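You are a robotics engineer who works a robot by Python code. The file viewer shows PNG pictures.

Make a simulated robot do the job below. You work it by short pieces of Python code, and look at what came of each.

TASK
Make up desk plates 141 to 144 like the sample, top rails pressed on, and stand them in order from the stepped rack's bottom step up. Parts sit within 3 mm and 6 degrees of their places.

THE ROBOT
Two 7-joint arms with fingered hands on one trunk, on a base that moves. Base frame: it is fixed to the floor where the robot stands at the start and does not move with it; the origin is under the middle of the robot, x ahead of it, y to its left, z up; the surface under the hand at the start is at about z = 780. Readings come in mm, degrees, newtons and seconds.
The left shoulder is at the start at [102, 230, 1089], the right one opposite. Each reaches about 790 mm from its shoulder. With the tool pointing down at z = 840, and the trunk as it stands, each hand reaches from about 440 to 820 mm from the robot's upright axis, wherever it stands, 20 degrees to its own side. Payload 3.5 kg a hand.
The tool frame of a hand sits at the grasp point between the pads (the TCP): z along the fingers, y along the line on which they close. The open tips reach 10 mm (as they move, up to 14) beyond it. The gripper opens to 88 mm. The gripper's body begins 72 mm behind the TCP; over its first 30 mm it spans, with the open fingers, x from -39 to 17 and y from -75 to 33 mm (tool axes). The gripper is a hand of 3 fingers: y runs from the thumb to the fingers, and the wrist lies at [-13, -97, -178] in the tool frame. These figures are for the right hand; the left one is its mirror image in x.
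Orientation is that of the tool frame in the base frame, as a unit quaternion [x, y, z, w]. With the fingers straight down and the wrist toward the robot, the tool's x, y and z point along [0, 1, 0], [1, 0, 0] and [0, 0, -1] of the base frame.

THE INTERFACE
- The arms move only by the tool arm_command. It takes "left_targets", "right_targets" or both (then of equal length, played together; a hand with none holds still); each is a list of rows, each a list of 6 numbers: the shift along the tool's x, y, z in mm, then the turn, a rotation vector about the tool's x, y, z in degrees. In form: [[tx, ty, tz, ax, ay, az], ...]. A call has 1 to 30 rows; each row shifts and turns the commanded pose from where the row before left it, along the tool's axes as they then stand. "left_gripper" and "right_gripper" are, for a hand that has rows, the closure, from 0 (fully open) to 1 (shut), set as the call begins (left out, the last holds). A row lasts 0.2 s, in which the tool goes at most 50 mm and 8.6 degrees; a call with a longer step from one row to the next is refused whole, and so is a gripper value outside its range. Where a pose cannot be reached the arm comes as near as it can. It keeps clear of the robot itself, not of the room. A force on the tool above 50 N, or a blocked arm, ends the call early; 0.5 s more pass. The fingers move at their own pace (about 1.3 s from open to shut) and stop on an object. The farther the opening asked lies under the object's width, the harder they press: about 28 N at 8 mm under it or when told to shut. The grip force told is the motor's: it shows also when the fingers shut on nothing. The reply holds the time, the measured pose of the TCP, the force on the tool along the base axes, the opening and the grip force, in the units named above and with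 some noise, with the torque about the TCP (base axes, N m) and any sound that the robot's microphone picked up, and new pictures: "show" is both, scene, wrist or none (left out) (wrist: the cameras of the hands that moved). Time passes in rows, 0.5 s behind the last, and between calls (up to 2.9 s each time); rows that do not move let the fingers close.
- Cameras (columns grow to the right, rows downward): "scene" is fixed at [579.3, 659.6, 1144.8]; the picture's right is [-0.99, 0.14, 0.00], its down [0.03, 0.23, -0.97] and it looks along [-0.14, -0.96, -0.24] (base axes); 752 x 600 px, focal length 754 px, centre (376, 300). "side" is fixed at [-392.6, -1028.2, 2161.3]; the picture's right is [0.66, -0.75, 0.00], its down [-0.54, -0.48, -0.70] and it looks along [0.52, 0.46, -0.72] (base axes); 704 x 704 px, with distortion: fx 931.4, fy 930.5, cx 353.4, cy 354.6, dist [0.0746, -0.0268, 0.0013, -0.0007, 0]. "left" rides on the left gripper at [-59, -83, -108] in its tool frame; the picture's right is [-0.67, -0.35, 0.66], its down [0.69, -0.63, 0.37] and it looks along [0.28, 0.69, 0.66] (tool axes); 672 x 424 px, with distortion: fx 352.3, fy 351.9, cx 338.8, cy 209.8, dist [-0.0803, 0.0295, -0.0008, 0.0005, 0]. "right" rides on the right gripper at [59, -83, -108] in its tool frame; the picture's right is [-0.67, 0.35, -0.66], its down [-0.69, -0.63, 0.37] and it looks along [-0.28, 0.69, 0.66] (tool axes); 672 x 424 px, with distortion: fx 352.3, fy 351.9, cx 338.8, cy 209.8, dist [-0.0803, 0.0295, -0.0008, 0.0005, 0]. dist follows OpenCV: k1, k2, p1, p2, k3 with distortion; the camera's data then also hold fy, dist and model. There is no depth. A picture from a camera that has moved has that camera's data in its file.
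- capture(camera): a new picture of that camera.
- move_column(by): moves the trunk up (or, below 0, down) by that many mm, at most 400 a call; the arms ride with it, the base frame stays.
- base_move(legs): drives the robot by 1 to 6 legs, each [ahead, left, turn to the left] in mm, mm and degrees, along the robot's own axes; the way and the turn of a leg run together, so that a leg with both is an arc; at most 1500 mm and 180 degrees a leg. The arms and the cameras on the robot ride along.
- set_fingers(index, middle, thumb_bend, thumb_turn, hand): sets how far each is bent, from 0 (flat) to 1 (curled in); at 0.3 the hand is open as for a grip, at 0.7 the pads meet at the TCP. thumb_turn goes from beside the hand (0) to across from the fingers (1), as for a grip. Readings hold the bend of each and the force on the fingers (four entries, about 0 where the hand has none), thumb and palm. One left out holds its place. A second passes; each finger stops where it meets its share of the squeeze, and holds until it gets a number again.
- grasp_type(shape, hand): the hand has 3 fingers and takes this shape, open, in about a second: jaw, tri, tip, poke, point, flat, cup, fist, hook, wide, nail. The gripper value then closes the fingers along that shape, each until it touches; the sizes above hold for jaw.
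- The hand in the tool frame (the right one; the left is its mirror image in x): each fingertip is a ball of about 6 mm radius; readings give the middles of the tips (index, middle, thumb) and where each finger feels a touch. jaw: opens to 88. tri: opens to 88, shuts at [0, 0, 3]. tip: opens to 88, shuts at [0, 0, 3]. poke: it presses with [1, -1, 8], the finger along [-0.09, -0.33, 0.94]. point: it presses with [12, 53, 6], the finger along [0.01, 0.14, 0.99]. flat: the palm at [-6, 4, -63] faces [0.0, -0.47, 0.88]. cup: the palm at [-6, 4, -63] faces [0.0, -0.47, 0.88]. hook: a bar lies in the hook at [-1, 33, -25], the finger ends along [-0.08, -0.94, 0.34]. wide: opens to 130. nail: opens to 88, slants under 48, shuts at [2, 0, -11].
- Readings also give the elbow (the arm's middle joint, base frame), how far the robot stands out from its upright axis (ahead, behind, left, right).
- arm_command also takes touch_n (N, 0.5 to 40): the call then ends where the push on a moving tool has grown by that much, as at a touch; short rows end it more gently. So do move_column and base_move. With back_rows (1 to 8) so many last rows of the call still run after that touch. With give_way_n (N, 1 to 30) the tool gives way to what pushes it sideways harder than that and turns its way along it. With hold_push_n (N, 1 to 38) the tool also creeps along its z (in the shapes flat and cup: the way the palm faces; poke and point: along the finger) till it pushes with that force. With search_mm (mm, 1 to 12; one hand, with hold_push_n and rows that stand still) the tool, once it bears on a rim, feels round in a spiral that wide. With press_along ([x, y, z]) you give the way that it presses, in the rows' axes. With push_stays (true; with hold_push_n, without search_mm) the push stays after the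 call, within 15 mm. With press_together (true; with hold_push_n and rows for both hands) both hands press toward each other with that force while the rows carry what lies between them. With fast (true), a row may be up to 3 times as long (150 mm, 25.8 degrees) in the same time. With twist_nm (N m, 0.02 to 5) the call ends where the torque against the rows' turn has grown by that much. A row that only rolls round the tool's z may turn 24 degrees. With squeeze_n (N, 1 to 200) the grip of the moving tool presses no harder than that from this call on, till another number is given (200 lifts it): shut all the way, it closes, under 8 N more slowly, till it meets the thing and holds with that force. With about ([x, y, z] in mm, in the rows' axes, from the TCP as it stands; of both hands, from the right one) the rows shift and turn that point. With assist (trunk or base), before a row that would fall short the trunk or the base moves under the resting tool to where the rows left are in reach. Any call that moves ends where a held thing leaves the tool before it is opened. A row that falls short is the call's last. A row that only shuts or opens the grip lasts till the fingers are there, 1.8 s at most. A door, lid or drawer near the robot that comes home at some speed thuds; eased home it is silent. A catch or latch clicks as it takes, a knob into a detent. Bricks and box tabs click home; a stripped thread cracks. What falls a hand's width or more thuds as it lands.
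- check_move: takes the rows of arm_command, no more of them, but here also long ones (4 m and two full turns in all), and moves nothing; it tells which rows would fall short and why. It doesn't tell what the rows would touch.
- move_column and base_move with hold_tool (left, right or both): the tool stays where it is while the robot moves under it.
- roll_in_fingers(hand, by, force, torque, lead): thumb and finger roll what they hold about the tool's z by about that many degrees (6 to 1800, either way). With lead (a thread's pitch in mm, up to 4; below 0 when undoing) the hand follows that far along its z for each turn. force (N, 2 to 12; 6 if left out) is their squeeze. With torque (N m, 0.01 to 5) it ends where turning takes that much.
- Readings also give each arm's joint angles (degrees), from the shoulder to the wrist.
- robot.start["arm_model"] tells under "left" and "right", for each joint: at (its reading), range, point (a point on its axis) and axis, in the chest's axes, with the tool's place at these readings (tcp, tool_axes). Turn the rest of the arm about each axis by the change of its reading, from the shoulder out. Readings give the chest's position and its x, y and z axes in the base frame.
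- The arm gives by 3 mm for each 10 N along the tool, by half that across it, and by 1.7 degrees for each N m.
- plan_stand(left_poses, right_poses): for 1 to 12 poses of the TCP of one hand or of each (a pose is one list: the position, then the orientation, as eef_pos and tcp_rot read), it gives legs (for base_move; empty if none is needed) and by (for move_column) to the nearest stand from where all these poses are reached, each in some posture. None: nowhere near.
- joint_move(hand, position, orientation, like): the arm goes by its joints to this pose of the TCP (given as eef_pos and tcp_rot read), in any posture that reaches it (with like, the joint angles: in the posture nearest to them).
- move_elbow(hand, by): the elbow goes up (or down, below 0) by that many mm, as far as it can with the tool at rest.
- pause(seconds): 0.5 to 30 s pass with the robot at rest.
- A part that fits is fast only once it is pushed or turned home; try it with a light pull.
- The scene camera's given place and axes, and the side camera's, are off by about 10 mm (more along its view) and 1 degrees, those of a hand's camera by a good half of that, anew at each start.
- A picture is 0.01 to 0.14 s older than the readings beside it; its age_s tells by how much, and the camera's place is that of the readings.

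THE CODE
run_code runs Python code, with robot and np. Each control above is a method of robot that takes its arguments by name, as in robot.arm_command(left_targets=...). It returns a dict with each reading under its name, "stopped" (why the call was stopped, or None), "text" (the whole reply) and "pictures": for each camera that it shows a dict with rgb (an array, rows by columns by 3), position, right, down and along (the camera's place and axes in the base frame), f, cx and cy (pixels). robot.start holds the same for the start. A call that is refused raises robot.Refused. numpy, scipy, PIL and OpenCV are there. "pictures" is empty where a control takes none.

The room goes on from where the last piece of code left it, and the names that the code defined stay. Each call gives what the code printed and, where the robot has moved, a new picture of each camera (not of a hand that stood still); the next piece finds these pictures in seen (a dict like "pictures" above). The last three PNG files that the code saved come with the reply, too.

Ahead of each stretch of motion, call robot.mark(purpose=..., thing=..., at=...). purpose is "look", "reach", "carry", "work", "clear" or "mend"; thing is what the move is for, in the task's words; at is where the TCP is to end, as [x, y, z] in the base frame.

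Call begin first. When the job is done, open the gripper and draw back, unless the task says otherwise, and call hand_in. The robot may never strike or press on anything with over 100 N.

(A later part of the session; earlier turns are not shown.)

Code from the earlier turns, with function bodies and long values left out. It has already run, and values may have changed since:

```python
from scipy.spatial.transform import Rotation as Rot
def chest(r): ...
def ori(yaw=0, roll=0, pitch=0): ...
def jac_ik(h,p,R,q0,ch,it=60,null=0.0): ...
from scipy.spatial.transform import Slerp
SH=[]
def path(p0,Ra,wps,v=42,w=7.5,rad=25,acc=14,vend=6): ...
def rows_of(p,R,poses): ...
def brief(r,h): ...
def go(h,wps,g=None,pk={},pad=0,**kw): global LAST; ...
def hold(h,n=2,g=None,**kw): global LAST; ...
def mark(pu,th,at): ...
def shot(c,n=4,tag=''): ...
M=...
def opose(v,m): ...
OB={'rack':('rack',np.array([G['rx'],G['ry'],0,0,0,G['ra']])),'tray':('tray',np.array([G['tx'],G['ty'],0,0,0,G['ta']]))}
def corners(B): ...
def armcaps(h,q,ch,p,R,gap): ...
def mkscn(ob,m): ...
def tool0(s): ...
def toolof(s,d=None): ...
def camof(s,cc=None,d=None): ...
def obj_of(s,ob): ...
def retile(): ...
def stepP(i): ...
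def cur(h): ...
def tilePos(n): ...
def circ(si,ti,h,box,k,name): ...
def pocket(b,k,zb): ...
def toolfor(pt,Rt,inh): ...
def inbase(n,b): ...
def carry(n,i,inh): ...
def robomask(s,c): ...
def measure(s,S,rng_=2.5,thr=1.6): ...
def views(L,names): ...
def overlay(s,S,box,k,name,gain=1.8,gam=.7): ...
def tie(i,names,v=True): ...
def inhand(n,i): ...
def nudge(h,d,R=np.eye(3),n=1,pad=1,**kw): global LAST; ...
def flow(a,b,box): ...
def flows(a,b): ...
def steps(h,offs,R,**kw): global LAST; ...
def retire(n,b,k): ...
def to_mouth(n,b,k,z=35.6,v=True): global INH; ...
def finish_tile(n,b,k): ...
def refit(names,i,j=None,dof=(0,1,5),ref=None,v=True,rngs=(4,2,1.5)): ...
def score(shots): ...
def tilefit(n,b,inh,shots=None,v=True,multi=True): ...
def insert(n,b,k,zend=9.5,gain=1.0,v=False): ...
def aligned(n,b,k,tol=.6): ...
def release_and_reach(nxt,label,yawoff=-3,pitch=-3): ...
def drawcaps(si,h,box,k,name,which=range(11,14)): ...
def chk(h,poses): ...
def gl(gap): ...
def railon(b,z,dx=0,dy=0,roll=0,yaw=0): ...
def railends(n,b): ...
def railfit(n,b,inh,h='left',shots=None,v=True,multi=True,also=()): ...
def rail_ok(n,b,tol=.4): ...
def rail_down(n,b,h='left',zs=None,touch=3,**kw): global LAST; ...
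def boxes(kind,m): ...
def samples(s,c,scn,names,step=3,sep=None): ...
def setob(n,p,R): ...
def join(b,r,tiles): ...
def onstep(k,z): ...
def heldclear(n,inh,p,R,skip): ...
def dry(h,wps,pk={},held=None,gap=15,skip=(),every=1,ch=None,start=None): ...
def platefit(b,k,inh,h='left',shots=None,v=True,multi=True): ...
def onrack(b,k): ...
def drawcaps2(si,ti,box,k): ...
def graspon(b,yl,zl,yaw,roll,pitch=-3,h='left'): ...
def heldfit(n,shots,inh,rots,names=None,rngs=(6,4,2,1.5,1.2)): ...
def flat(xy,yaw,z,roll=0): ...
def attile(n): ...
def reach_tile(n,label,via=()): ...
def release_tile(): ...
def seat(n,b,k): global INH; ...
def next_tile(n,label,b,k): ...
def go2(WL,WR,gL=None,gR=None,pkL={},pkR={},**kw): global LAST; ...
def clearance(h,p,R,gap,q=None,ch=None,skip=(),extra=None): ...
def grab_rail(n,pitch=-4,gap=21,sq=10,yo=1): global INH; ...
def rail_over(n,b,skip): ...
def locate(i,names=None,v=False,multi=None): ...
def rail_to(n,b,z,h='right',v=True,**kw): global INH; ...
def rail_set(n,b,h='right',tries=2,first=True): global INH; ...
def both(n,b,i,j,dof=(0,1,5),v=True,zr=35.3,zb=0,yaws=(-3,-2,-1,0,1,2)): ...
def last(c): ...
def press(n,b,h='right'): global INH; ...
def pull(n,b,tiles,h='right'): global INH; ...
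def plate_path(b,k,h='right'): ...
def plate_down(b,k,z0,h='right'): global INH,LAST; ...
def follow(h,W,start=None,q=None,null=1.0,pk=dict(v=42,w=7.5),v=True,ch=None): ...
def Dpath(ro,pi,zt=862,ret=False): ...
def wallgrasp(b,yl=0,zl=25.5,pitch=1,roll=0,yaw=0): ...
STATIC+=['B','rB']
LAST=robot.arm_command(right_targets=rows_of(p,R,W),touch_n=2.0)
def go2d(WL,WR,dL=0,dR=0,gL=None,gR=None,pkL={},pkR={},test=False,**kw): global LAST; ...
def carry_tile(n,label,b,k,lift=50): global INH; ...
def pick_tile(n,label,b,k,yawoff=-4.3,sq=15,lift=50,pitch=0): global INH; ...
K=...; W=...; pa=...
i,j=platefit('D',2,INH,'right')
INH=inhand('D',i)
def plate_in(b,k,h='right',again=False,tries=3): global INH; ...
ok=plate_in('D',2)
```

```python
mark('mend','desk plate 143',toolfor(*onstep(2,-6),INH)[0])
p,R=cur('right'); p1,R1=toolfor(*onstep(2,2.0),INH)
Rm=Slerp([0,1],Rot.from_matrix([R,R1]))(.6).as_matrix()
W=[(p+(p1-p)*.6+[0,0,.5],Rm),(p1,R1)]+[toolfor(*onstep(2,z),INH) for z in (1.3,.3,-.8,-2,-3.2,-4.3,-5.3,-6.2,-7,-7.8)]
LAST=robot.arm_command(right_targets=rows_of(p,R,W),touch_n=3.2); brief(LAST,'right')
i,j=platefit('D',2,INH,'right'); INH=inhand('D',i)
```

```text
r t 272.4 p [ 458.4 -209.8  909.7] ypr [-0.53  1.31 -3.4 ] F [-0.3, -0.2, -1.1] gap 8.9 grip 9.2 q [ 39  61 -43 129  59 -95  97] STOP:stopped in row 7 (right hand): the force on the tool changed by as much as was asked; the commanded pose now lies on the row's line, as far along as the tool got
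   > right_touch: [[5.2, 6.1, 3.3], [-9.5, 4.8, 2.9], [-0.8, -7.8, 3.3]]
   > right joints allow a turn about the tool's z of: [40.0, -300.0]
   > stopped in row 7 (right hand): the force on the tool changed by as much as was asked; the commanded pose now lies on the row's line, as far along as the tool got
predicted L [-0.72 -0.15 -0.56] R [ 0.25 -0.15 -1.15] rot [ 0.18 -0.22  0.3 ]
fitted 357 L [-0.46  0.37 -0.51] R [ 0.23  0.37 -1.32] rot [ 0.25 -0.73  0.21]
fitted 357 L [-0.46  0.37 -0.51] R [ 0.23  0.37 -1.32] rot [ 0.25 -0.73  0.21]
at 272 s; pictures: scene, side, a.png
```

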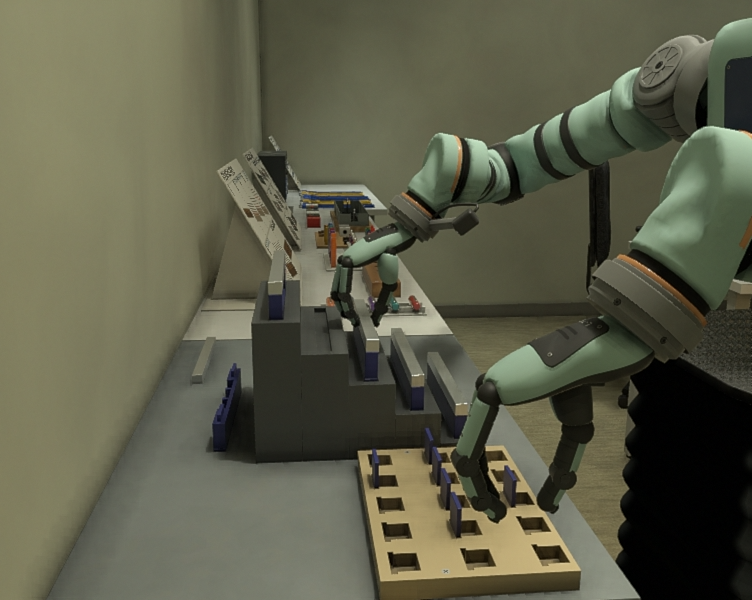

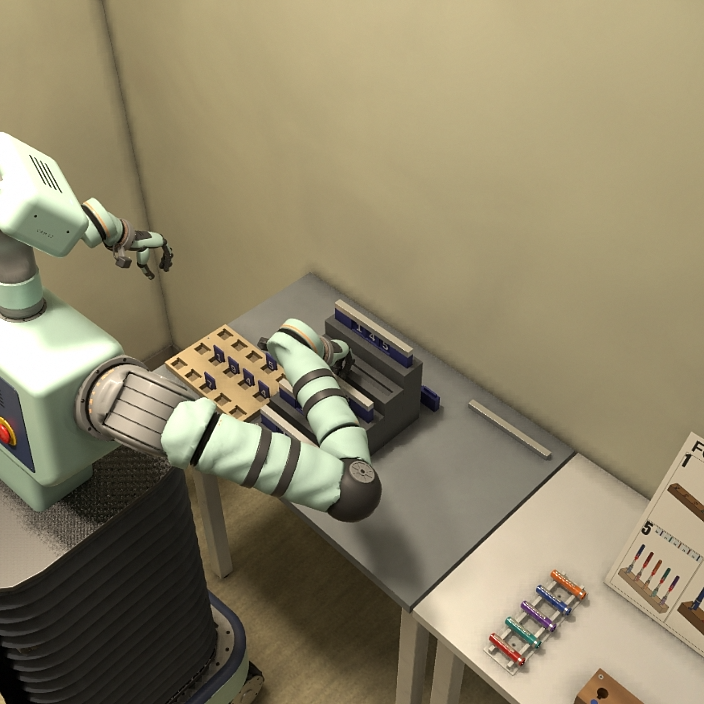

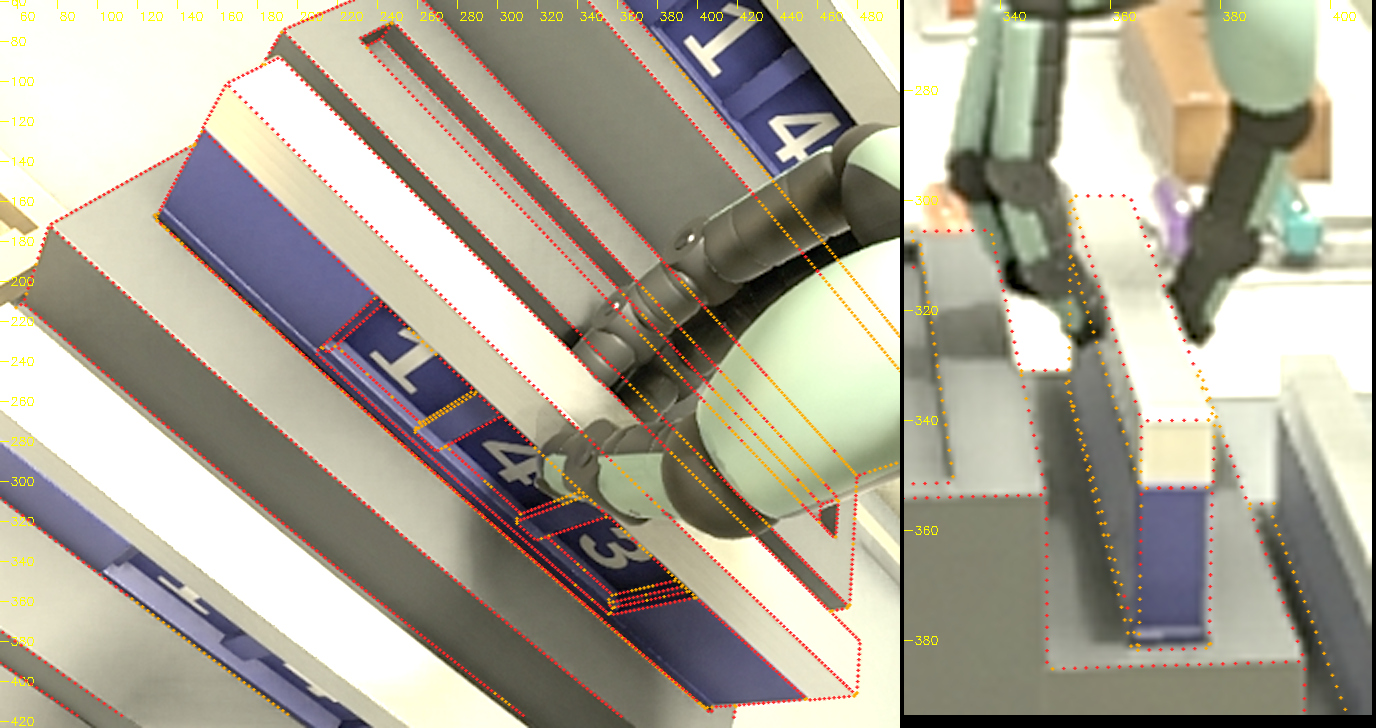

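```python
mark('carry','desk plate 143',toolfor(*onstep(2,-6),INH)[0])
steps('right',[[0,0,-z] for z in (1,2.2,3.4,4.4,5.2,5.9,6.6,7.2)],np.eye(3),touch_n=3.0)
i,j=platefit('D',2,INH,'right'); INH=inhand('D',i)
```

```text
r t 274.2 p [ 457.2 -209.1  905.9] ypr [-0.61  1.23 -3.48] F [-0.5, -1.1, 1.1] gap 8.9 grip 9.9 q [ 39  61 -43 128  58 -94  96] 
   > right_touch: [[5.0, 6.0, 3.0], [-8.7, 5.1, 1.8], [-1.0, -8.3, 3.4]]
   > right joints allow a turn about the tool's z of: [40.0, -300.0]
predicted L [-0.48  0.7  -6.04] R [ 0.16  0.7  -6.81] rot [ 0.24 -0.72  0.19]
fitted 372 L [ 0.01  0.31 -6.27] R [ 0.52  0.31 -5.76] rot [-0.15 -1.27  0.16]
fitted 374 L [-0.    0.31 -6.27] R [ 0.49  0.31 -5.77] rot [-0.15 -1.24  0.15]
at 274 s; pictures: scene, right, side, a.png
```

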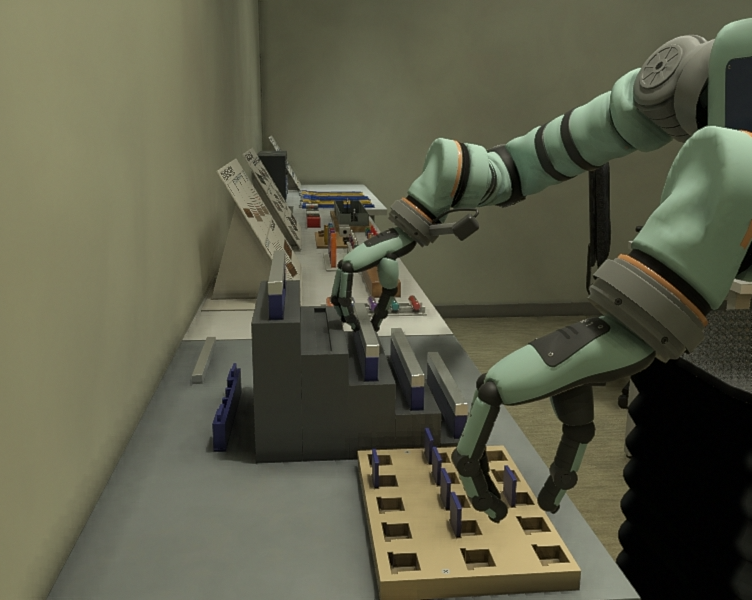

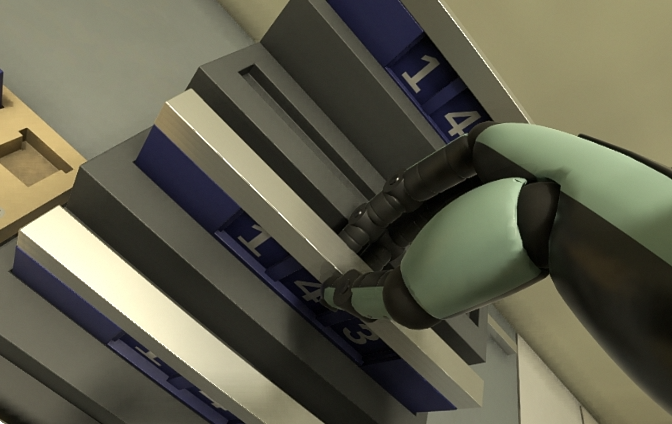

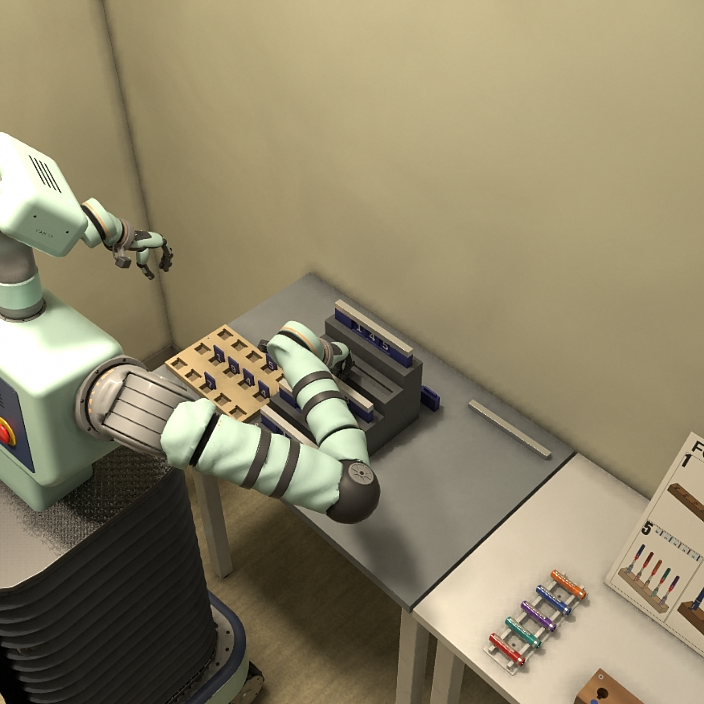

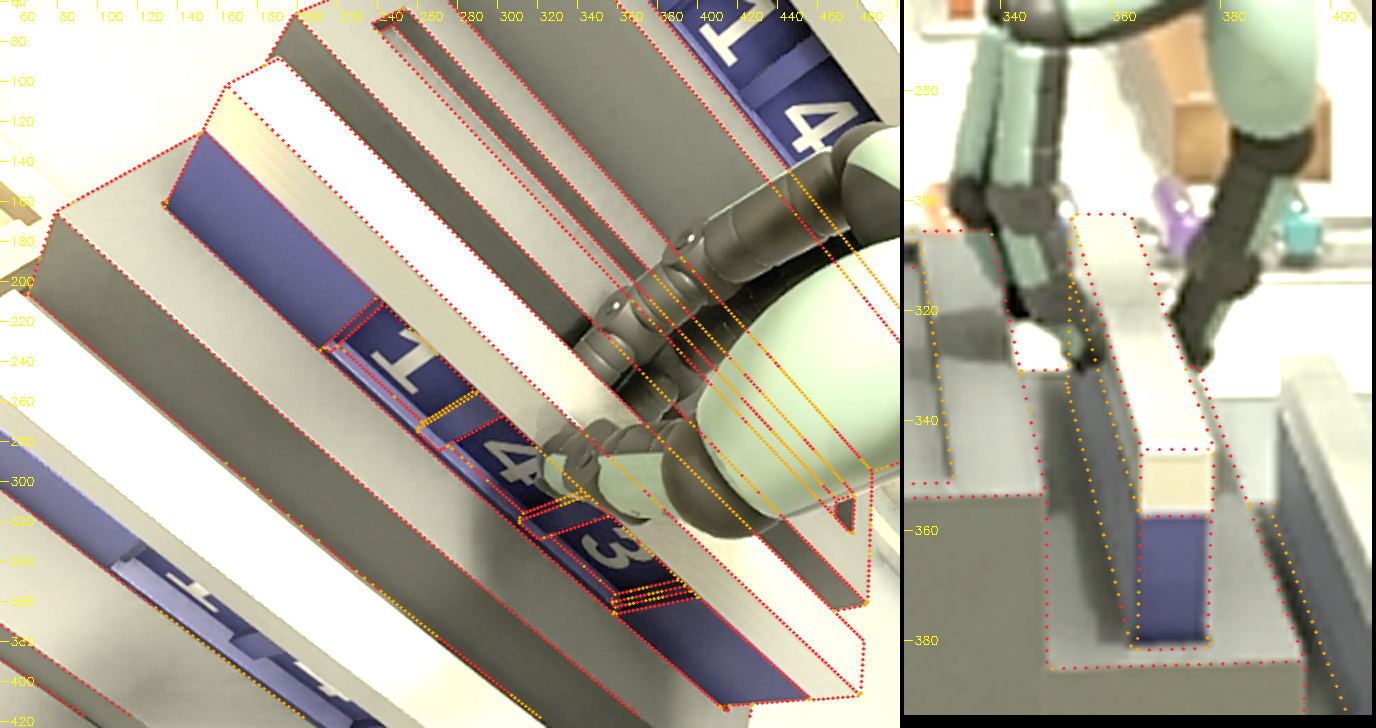

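```python
ch=chest(LAST); p,R=cur('right')
for yl in (58,66,74,82):
    for ro in (-35,-45,-55,-65):
        for pi in (0,6):
            pg,Rg=graspon('C',yl,22,-180,ro,pi,h='right')
            q,e=jac_ik('right',pg,Rg,[44,60,-41,58,85,-44,11],ch,it=80,null=.5)
            c=clearance('right',pg,Rg,24,q,skip=['C'])
            print(yl,ro,pi,pg.round(),c)
```

```text
58 -35 0 [ 618. -302.  804.] ([(-17.0, 'rack', 12), (1.1, 'S', 12), (10.5, 'table', 4)], array([ 41,  47, -35,  58, 103, -42,  15]), 0.0)
58 -35 6 [ 618. -302.  804.] ([(-11.0, 'rack', 12), (-9.5, 'S', 12), (-0.1, 'rS', 12)], array([ 46,  45, -35,  50, 110, -51,  13]), 0.0)
58 -45 0 [ 618. -302.  803.] ([(-5.7, 'rack', 10), (9.5, 'table', 4), (12.6, 'S', 12)], array([ 40,  43, -28,  50, 119, -47,   2]), 0.0)
58 -45 6 [ 618. -302.  803.] ([(-0.6, 'rack', 10), (8.2, 'table', 4), (12.8, 'S', 12)], array([ 46,  41, -28,  40, 123, -58,   1]), 0.0)
58 -55 0 [ 618. -303.  803.] ([(-0.8, 'rack', 10), (8.7, 'table', 4), (32.2, 'S', 12)], array([ 42,  38, -20,  37, 132, -57,  -7]), 0.0)
58 -55 6 [ 618. -303.  803.] ([(3.7, 'rack', 9), (7.6, 'table', 4), (31.1, 'r3', 7)], array([ 53,  34, -20,  16, 136, -71, -11]), 0.2)
58 -65 0 [ 618. -303.  803.] ([(0.5, 'rack', 9), (8.1, 'table', 4), (25.1, 'r3', 7)], array([ 53,  30,  14,   8, 118, -76, -17]), 2.5)
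58 -65 6 [ 618. -303.  803.] ([(4.0, 'rack', 9), (7.3, 'table', 4), (19.7, 'r3', 7)], array([ 47,  32,  -6,  21, 132, -77,  -7]), 21.9)
66 -35 0 [ 617. -310.  804.] ([(-16.9, 'rack', 12), (3.0, 'S', 12), (10.5, 'table', 4)], array([ 41,  47, -34,  57, 105, -43,  13]), 0.0)
66 -35 6 [ 618. -310.  804.] ([(-9.8, 'rack', 12), (-2.8, 'S', 12), (5.5, 'rS', 12)], array([ 46,  45, -35,  49, 111, -52,  11]), 0.0)
66 -45 0 [ 617. -310.  803.] ([(0.9, 'rack', 9), (9.5, 'table', 4), (19.2, 'S', 12)], array([ 41,  43, -27,  48, 120, -49,   1]), 0.0)
66 -45 6 [ 618. -310.  803.] ([(4.1, 'rack', 9), (8.2, 'table', 4), (20.6, 'S', 12)], array([ 47,  41, -28,  38, 124, -59,   0]), 0.0)
66 -55 0 [ 617. -311.  803.] ([(1.6, 'rack', 9), (8.7, 'table', 4), (29.4, 'r3', 6)], array([ 43,  38, -20,  35, 133, -59,  -8]), 0.0)
66 -55 6 [ 617. -311.  803.] ([(4.4, 'rack', 9), (7.6, 'table', 4), (27.8, 'r3', 6)], array([ 55,  32,   3,  11, 115, -76, -12]), 1.7)
66 -65 0 [ 617. -311.  803.] ([(2.1, 'rack', 9), (8.1, 'table', 4), (22.0, 'r3', 6)], array([ 54,  30,  19,   4, 115, -78, -18]), 7.0)
66 -65 6 [ 617. -311.  803.] ([(4.6, 'rack', 9), (7.3, 'table', 4), (19.4, 'r3', 6)], array([ 47,  32,  -6,  21, 134, -78,  -7]), 25.2)
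74 -35 0 [ 617. -318.  804.] ([(-10.9, 'rack', 12), (7.5, 'S', 12), (10.5, 'table', 4)], array([ 41,  47, -34,  56, 107, -44,  12]), 0.0)
74 -35 6 [ 617. -318.  804.] ([(-3.9, 'rack', 12), (4.8, 'S', 12), (8.9, 'table', 4)], array([ 46,  45, -34,  48, 112, -53,   9]), 0.0)
74 -45 0 [ 617. -318.  803.] ([(3.0, 'rack', 9), (9.5, 'table', 4), (26.3, 'S', 12)], array([ 41,  43, -26,  47, 122, -50,  -1]), 0.0)
74 -45 6 [ 617. -318.  803.] ([(5.2, 'rack', 9), (8.2, 'table', 4), (28.6, 'S', 12)], array([ 47,  41, -27,  35, 126, -61,  -2]), 0.0)
74 -55 0 [ 617. -319.  803.] ([(3.5, 'rack', 9), (8.7, 'table', 4), (24.9, 'r3', 6)], array([ 44,  38, -19,  32, 134, -61,  -9]), 0.0)
74 -55 6 [ 617. -319.  803.] ([(6.0, 'rack', 9), (7.6, 'table', 4), (23.4, 'r3', 6)], array([ 52,  32,   2,  17, 115, -76,  -9]), 5.9)
74 -65 0 [ 617. -319.  803.] ([(4.1, 'rack', 9), (8.1, 'table', 4), (18.4, 'r3', 6)], array([ 48,  29,  15,  18, 116, -77, -10]), 10.9)
74 -65 6 [ 617. -319.  803.] ([(6.9, 'rack', 9), (7.3, 'table', 4), (16.2, 'r3', 6)], array([ 47,  33,  -7,  20, 135, -79,  -7]), 28.5)
82 -35 0 [ 616. -326.  804.] ([(-2.9, 'rack', 12), (10.5, 'table', 4), (13.4, 'S', 12)], array([ 41,  47, -33,  55, 108, -44,  10]), 0.0)
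82 -35 6 [ 616. -326.  804.] ([(3.4, 'rack', 12), (8.9, 'table', 4), (12.6, 'S', 12)], array([ 46,  45, -34,  46, 114, -54,   8]), 0.0)
82 -45 0 [ 616. -326.  803.] ([(6.6, 'rack', 9), (9.5, 'table', 4), (25.4, 'r3', 5)], array([ 41,  43, -26,  45, 123, -51,  -2]), 0.0)
82 -45 6 [ 616. -326.  803.] ([(8.2, 'table', 4), (9.3, 'rack', 9), (24.6, 'r3', 6)], array([ 48,  41, -27,  33, 127, -62,  -3]), 0.0)
82 -55 0 [ 616. -327.  803.] ([(8.0, 'rack', 9), (8.7, 'table', 4), (20.3, 'r3', 6)], array([ 45,  38, -18,  29, 135, -63, -11]), 0.0)
82 -55 6 [ 616. -327.  803.] ([(7.6, 'table', 4), (10.9, 'rack', 9), (19.2, 'r3', 6)], array([ 50,  33,   0,  20, 117, -76,  -7]), 10.1)
82 -65 0 [ 616. -327.  803.] ([(8.1, 'table', 4), (9.2, 'rack', 9), (14.9, 'r3', 6)], array([ 44,  31,   7,  24, 123, -74,  -9]), 12.6)
82 -65 6 [ 616. -327.  803.] ([(7.3, 'table', 4), (11.7, 'rack', 8), (13.1, 'r3', 6)], array([ 48,  34,  -7,  19, 136, -80,  -7]), 31.9)
at 274 s; pictures: none, as the robot has not moved
```

```python
setob('rD',*opose(OB['D'][1],M))
p,R=cur('right')
pg,Rg=graspon('C',76,22.5,-180,-48,5,h='right'); ph=pg-Rg@[0,0,42]
W1=[(p+[-2,0,52],R),([452,-330,955],ori(-2,-15,0)),([520,-400,900],ori(-4,-38,3)),(pg-Rg@[0,0,75],Rg),(ph,Rg)]
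K1=dict(v=38,w=7,acc=11,rad=20,vend=5)
dry('right',W1+[(pg,Rg)],K1,gap=22,skip=['D','rD','C'])
dry('right',W1,K1,gap=22,skip=['D','rD'])
pc,Rc=opose(OB['C'][1],M); IC=(Rg.T@(pc-pg),Rg.T@Rc)
def Cpath(I):
    return [toolfor(*flat(xy,yw,z,ro),I) for xy,yw,z,ro in (((622.5,-247),175.5,12,-2),((620,-300),165,20,-4),((606,-345),146,22,-4),((560,-392),122,22,-4),((478,-422),108,20,-3),((472,-424),108,8,0))]
W2=Cpath(IC)
print(chk('right',W1+[(pg,Rg)]+W2))
print(follow('right',W1+[(pg,Rg)]+W2,null=.5))
for a,b in path(pg,Rg,W2,v=25,w=5)[::2]: print(a.round(),heldclear('C',IC,a,b,['C']),clearance('right',a,b,10,skip=['C'])[0])
```

```text
rows 16 arm (5.9, 'rack', 9, 15) held (1000000000.0,) end q [ 47  39 -24  32 128 -63  -4] 0.0
every row is in reach
rows 15 arm (8.9, 'rack', 4, 0) held (1000000000.0,) end q [ 49  43 -24  30 131 -68  -3] 0.1
every row is in reach
every row is in reach
0 [ 457. -210.  918.] [-1.  1. -4.] [ 40.  61. -42. 129.  61. -96.  97.] 0.0 elbow [ 207. -473. 1062.]
3 [ 453. -279.  956.] [-1.  9. -2.] [ 29.  77. -26. 127.  73. -75.  82.] 0.0 elbow [ 147. -520. 1117.]
6 [ 489. -368.  925.] [-3. 28.  1.] [ 18.  78. -19. 101. 101. -49.  39.] 0.0 elbow [ 115. -528. 1112.]
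9 [ 575. -387.  874.] [-4. 44.  4.] [ 35.  55. -19.  58. 124. -65.  12.] 0.0 elbow [ 203. -462. 1037.]
12 [ 617. -330.  813.] [-4. 49.  5.] [ 46.  38. -15.  33. 121. -67.  -2.] 0.0 elbow [ 265. -387. 1016.]
15 [ 583. -392.  819.] [-23.  52.   5.] [ 26.  47. -11.  60. 113. -46.  16.] 0.0 elbow [ 173. -444.  988.]
18 [ 530. -422.  820.] [-45.  52.   5.] [  7.  55. -12.  87.  61. -24.  73.] 0.0 elbow [  85. -480.  995.]
21 [ 444. -441.  820.] [-66.  51.   5.] [-11.  32.  10. 108.  29. -45.  99.] 0.0 elbow [ -15. -405.  927.]
24 [ 399. -448.  812.] [-72.  48.   5.] [-17.  26.  14. 115.  24. -51. 103.] 0.0 elbow [ -50. -378.  920.]
(np.float64(13.559365552349732), np.float64(0.0016571997803502946), array([-16.89,  26.33,  13.63, 115.24,  23.57, -51.16, 103.13]))
[ 615. -329.  812.] (30.8, 'rack') [(10.6, 'rack', 9), (16.8, 'table', 4), (27.6, 'r3', 5)]
[ 600. -371.  818.] (26.8, 'rack') [(22.9, 'table', 4), (35.3, 'r3', 5), (38.6, 'rack', 8)]
[ 581. -394.  819.] (25.2, 'rack') [(24.5, 'table', 4), (54.9, 'r3', 5), (57.9, 'rack', 8)]
[ 560. -410.  820.] (27.6, 'rack') [(25.3, 'table', 4), (73.9, 'rack', 8), (77.5, 'r3', 0)]
[ 532. -421.  820.] (29.4, 'rack') [(25.5, 'table', 4), (83.9, 'rack', 9), (92.3, 'rD', 12)]
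[ 504. -430.  820.] (36.8, 'rack') [(25.5, 'table', 4), (90.6, 'rack', 9), (91.3, 'rD', 12)]
[ 463. -438.  820.] (42.8, 'rack') [(25.3, 'table', 4), (97.2, 'rack', 9), (102.6, 'rB', 12)]
[ 416. -445.  819.] (56.2, 'rack') [(23.6, 'table', 4), (103.7, 'rack', 9), (111.3, 'rB', 12)]
[ 399. -448.  812.] (66.3, 'rack') [(17.1, 'table', 4), (106.8, 'rack', 10), (112.6, 'rB', 12)]
at 274 s; pictures: scene, side
```

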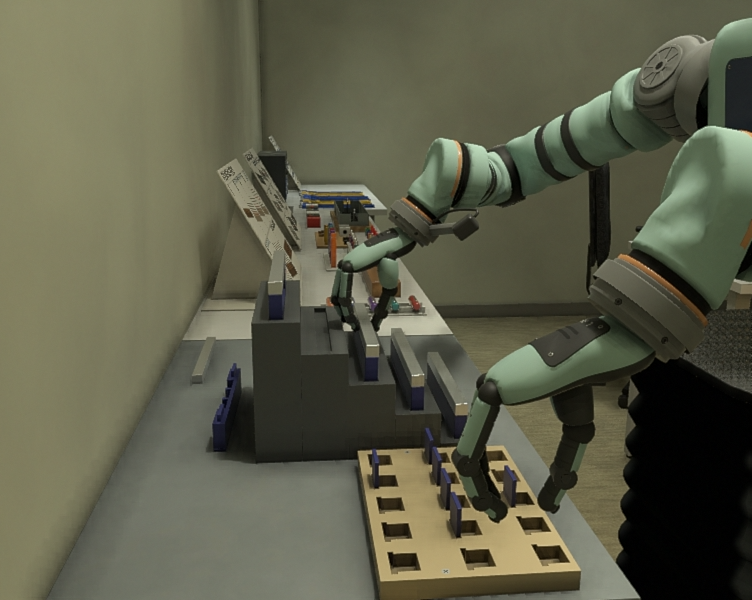

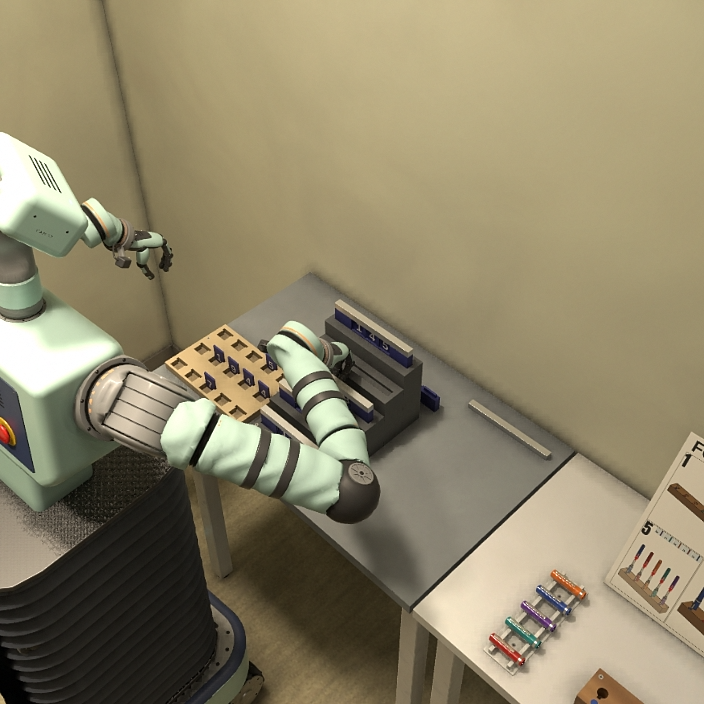

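```python
mark('clear','desk plate 143',p+[-2,0,52])
hold('right',1,g=gl(19.5))
p,R=cur('right')
go('right',[(p+[-1,0,22],R)],pk=dict(v=14,acc=6,vend=14))
mark('reach','base for plate 144',pg)
go('right',W1,g=gl(24),pk=dict(K1,acc=14),pad=1)
STATIC+=['D','rD']
i=shot('right'); j=shot('scene')
locate(i,v=True); print(OB['C'][1]); refit(['C'],i,j)
print(cur('right')[0],ph)
views([(i,(0,0,672,424),2)],STATIC)
```

```text
r t 275.6 p [ 457.8 -209.6  902.7] ypr [-0.61  1.23 -3.48] F [-1.3, 0.3, 0.3] gap 18.8 grip 0.0 q [ 39  61 -43 128  58 -94  96] 
   > left_mean force: [0.22, 0.1, -0.09]
   > right_mean force: [-0.16, -0.24, 0.89]
   > right_touch: [-, [-9.6, 23.7, 4.0], -]
   > right joints allow a turn about the tool's z of: [40.0, -300.0]
r t 276.6 p [ 456.3 -210.4  926.2] ypr [-0.61  1.32 -3.56] F [0.1, -0.1, -0.4] gap 19.4 grip 0.0 q [ 41  62 -42 130  62 -97  98] 
   > right joints allow a turn about the tool's z of: [40.0, -310.0]
r t 280.4 p [ 618.9 -349.6  832.5] ypr [-3.75 47.98  5.04] F [1.1, 0.3, -0.2] gap 22.8 grip 0.1 q [ 48  43 -21  34 127 -68  -1] 
   > right joints allow a turn about the tool's z of: [80.0, 0.0]
locate 198 [246, 246, 246, 158, 143] [ 0.81 -0.82 -0.48 -0.05  0.17  0.02]
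[ 621.9  -243.3     0.      0.      0.    175.98]
C [ 622.01 -243.12    0.      0.      0.    175.96]
[ 620.41 -350.54  831.41] [ 618.23 -351.77  831.89]
at 280 s; pictures: scene, right, side, a.png
```

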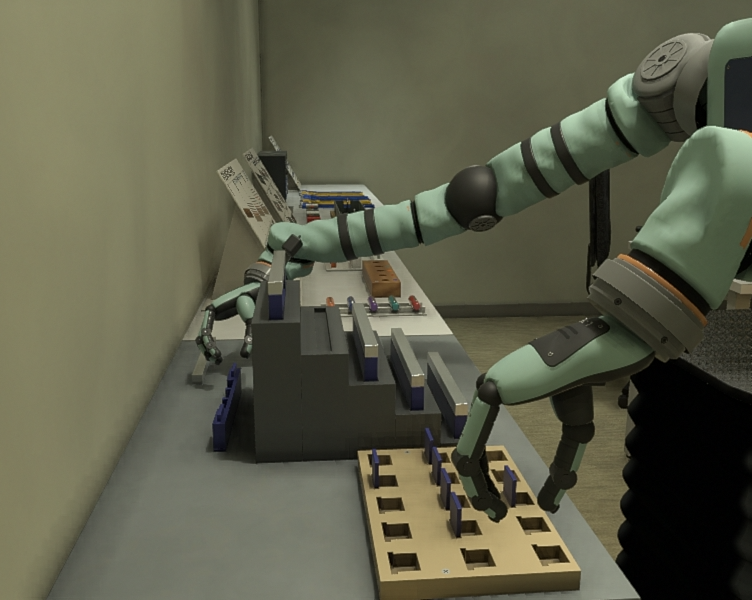

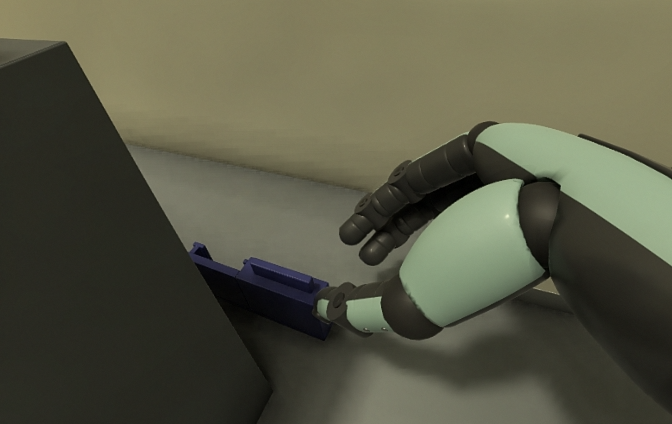

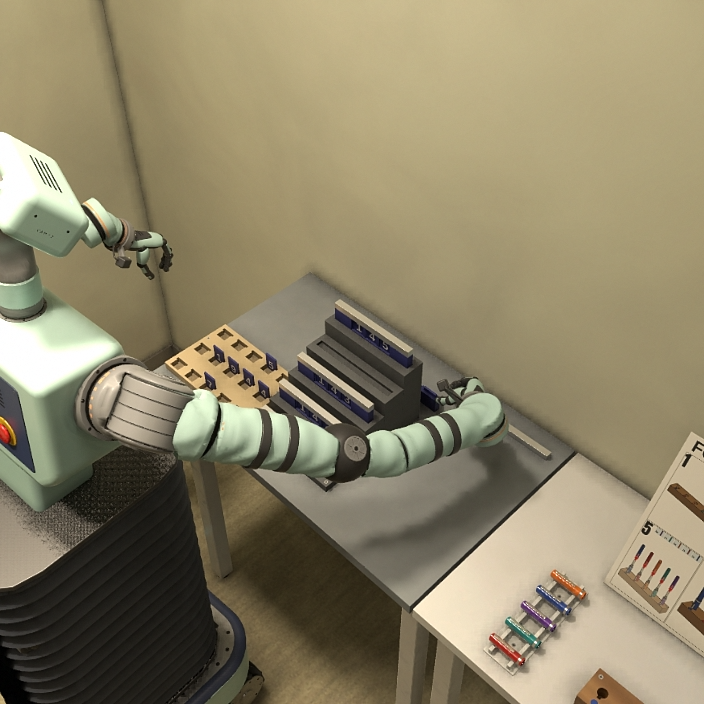

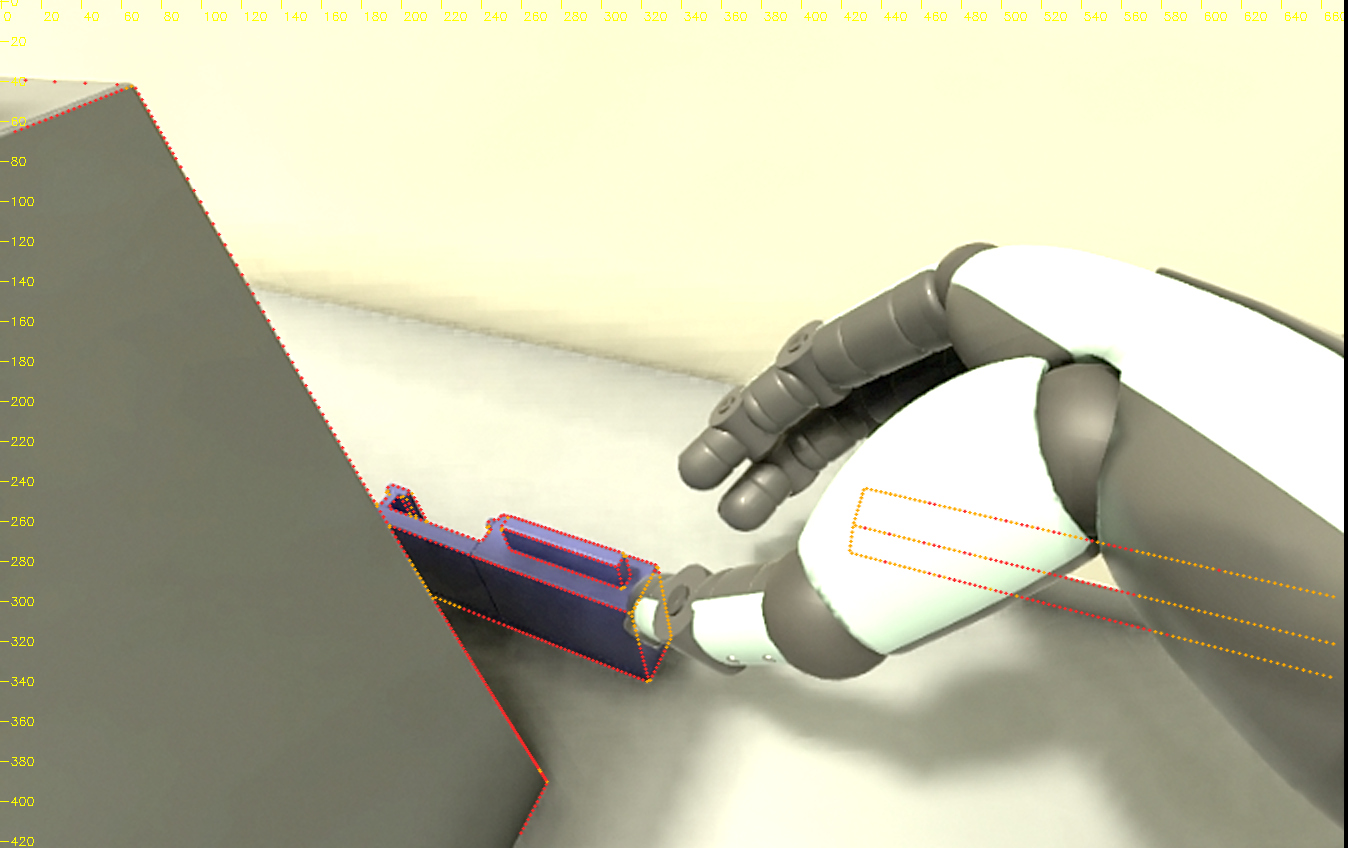

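```python
pg,Rg=graspon('C',75,22,-180,-48,5,h='right')
go('right',[(pg-Rg@[0,0,22],Rg),(pg,Rg)],pk=dict(v=7,acc=4,vend=3,rad=3),touch_n=3)
if not LAST['stopped']:
    hold('right',1,g=1.0,squeeze_n=14); print(LAST['right_fingertips'],LAST['right_finger forces'])
    STATIC.remove('C'); i=shot('right'); j=shot('scene'); locate(i); INH=inhand('C',i)
    heldfit('C',[i,j],INH,[[0,b,c] for c in (-2,0,2) for b in (-3,0,3)]); INH=inhand('C',i); print(INH[0])
    u,w=camof(SH[j]).proj(opose(OB['C'][1],M)[0]).astype(int)
    views([(i,(100,120,500,400),2.2),(j,(u-35,w-110,u+45,w+45),4.2)],STATIC+['C'])
```

```text
r t 282.6 p [ 614.4 -318.5  804.2] ypr [-4.12 48.42  4.61] F [0.4, 0.7, 0.1] gap 22.8 grip 0.0 q [ 44  40 -21  38 124 -62  -2] 
   > right joints allow a turn about the tool's z of: [80.0, -10.0]
r t 283.8 p [ 614.5 -318.5  804.2] ypr [-4.12 48.42  4.61] F [-0.8, 0.6, -0.7] gap 10.4 grip 14.2 q [ 44  40 -21  38 124 -62  -2] 
   > left_mean force: [-0.03, -0.15, -0.14]
   > right_mean force: [0.14, 0.05, 0.23]
   > right_touch: [[4.9, 7.8, 3.1], [-9.1, 7.7, 3.0], [-0.1, -6.3, 2.1]]
   > right joints allow a turn about the tool's z of: [80.0, -10.0]
[[5.2, 12.2, 3.0], [-9.7, 11.0, 2.9], [-0.1, -10.2, 2.2]] [7.0, 4.0, 0.0, 0.0, 10.9, 0.0]
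C [180, 180, 180, 180] [ 621.85 -244.06    0.92    0.54   -1.61  176.11] end heights 1.7942144077422881 0.037342189472042264
[31.34  6.53 73.22]
at 284 s; pictures: scene, right, side, a.png
```

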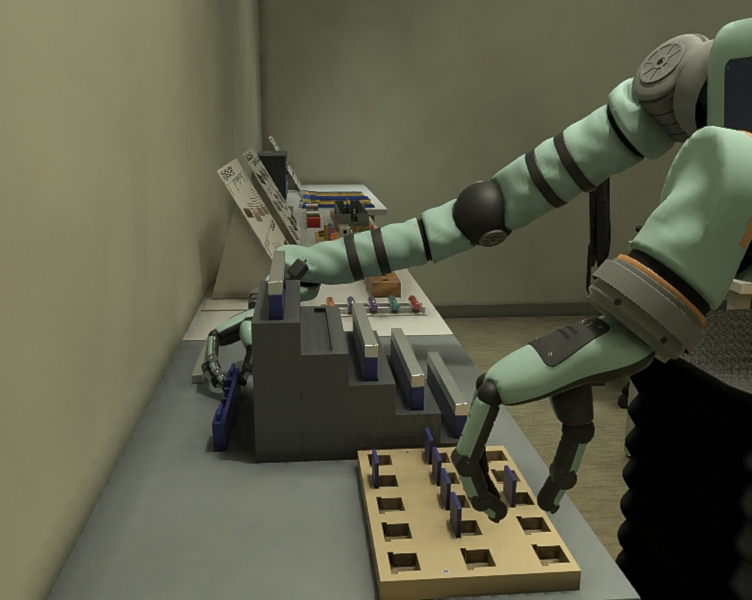

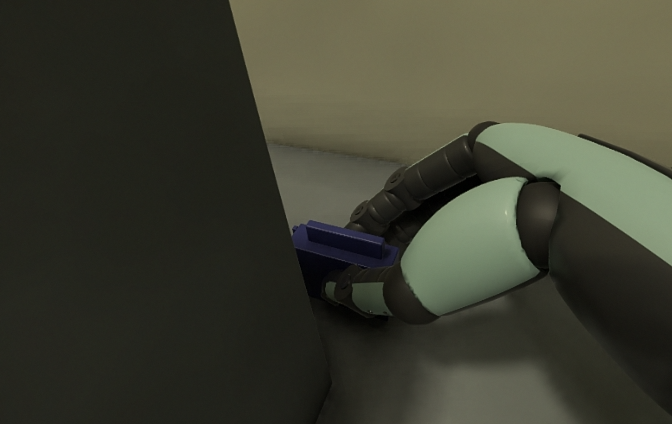

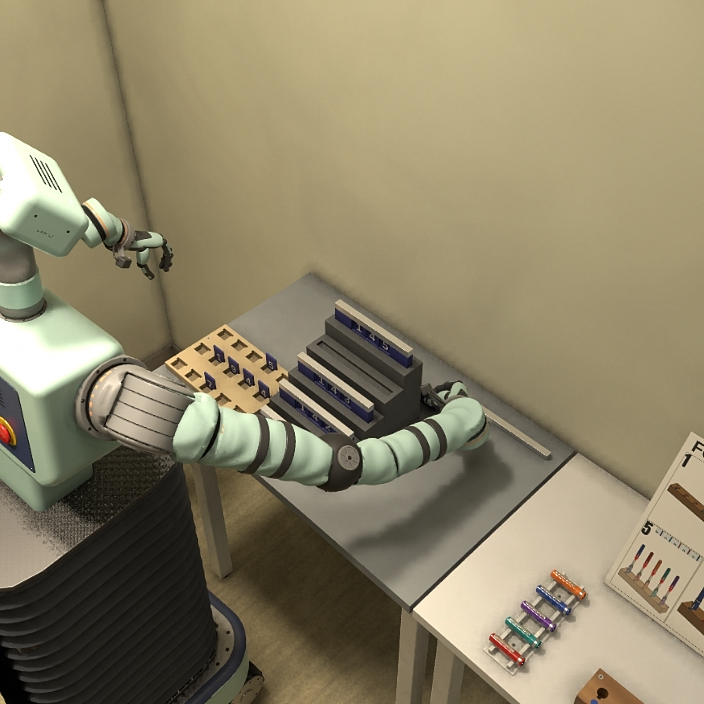

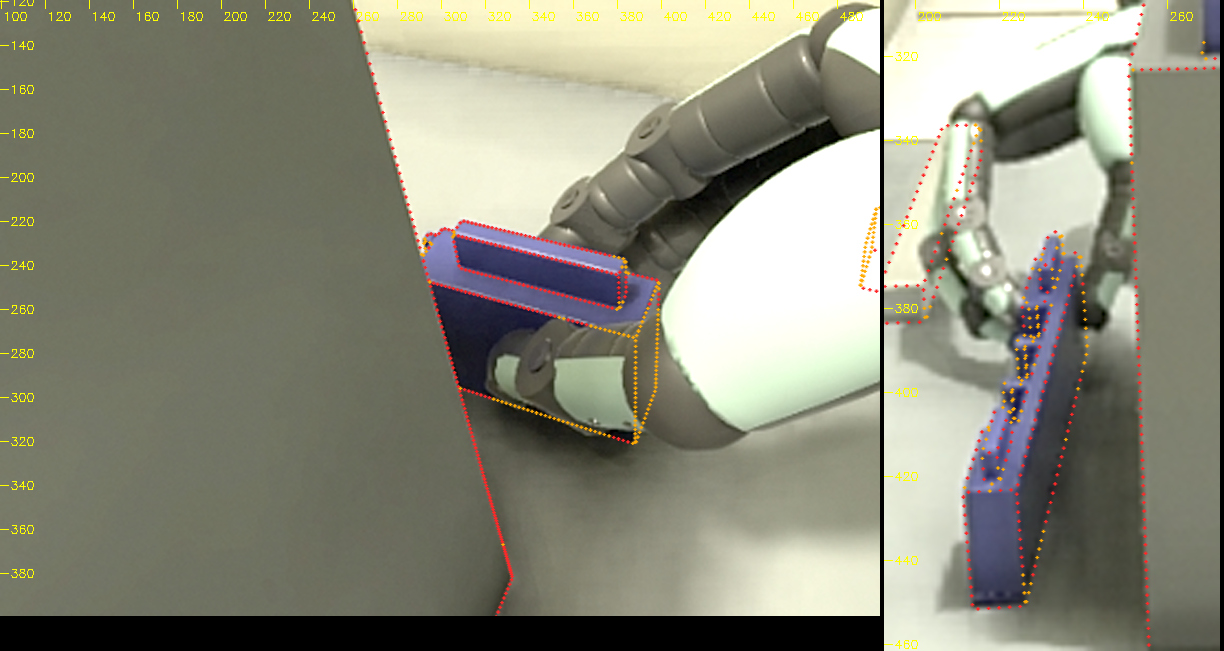

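```python
W2=[toolfor(*flat(xy,yw,z,ro),INH) for xy,yw,z,ro in (((622.5,-250),175.5,12,-2.5),((620,-300),165,21,-5),((607,-346),146,23,-5),((560,-394),124,23,-5),((474,-428),112,22,-4),((470,-430),112,14,-3))]
K2=dict(v=26,w=5.5,acc=7,rad=14,vend=4)
dry('right',W2,K2,'C',gap=10,skip=['C'])
mark('carry','base for plate 144',W2[-1][0]-[0,0,10])
go('right',W2,pk=K2,pad=1)
i=shot('right'); j=shot('scene'); carry('C',i,INH); locate(i)
heldfit('C',[i],INH,[[a,b,c] for a in (0,4,8,12) for b in (-4,0,4) for c in (-3,0,3)],rngs=(8,5,3,2,1.5,1.2)); INH=inhand('C',i); print(INH[0],LAST['right_finger forces'])
views([(i,(0,0,672,424),2)],STATIC+['C'])
```

```text
rows 18 arm (6.5, 'rack', 9, 0) held (25.9, 'rack', 5) end q [-19  27  15 112  27 -40  94] 0.1
every row is in reach
r t 288.5 p [ 398.1 -455.1  812.1] ypr [-65.73  51.77   1.6 ] F [0.5, 0.0, -0.4] gap 8.7 grip 13.9 q [ 17  90 -69 115 131  60   3] 
   > right_touch: [[5.2, 8.0, 2.8], [-8.5, 7.4, 2.9], [0.1, -6.3, 2.9]]
   > right joints allow a turn about the tool's z of: [30.0, -300.0]
C [261, 261, 261, 261] [ 467.21 -425.94    5.57    3.05   -1.98  114.77] end heights 10.578181541019262 0.5672371335896287
[24.84  1.95 76.76] [8.0, 4.8, 0.0, 0.0, 12.6, 0.0]
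at 288 s; pictures: scene, right, side, a.png
```

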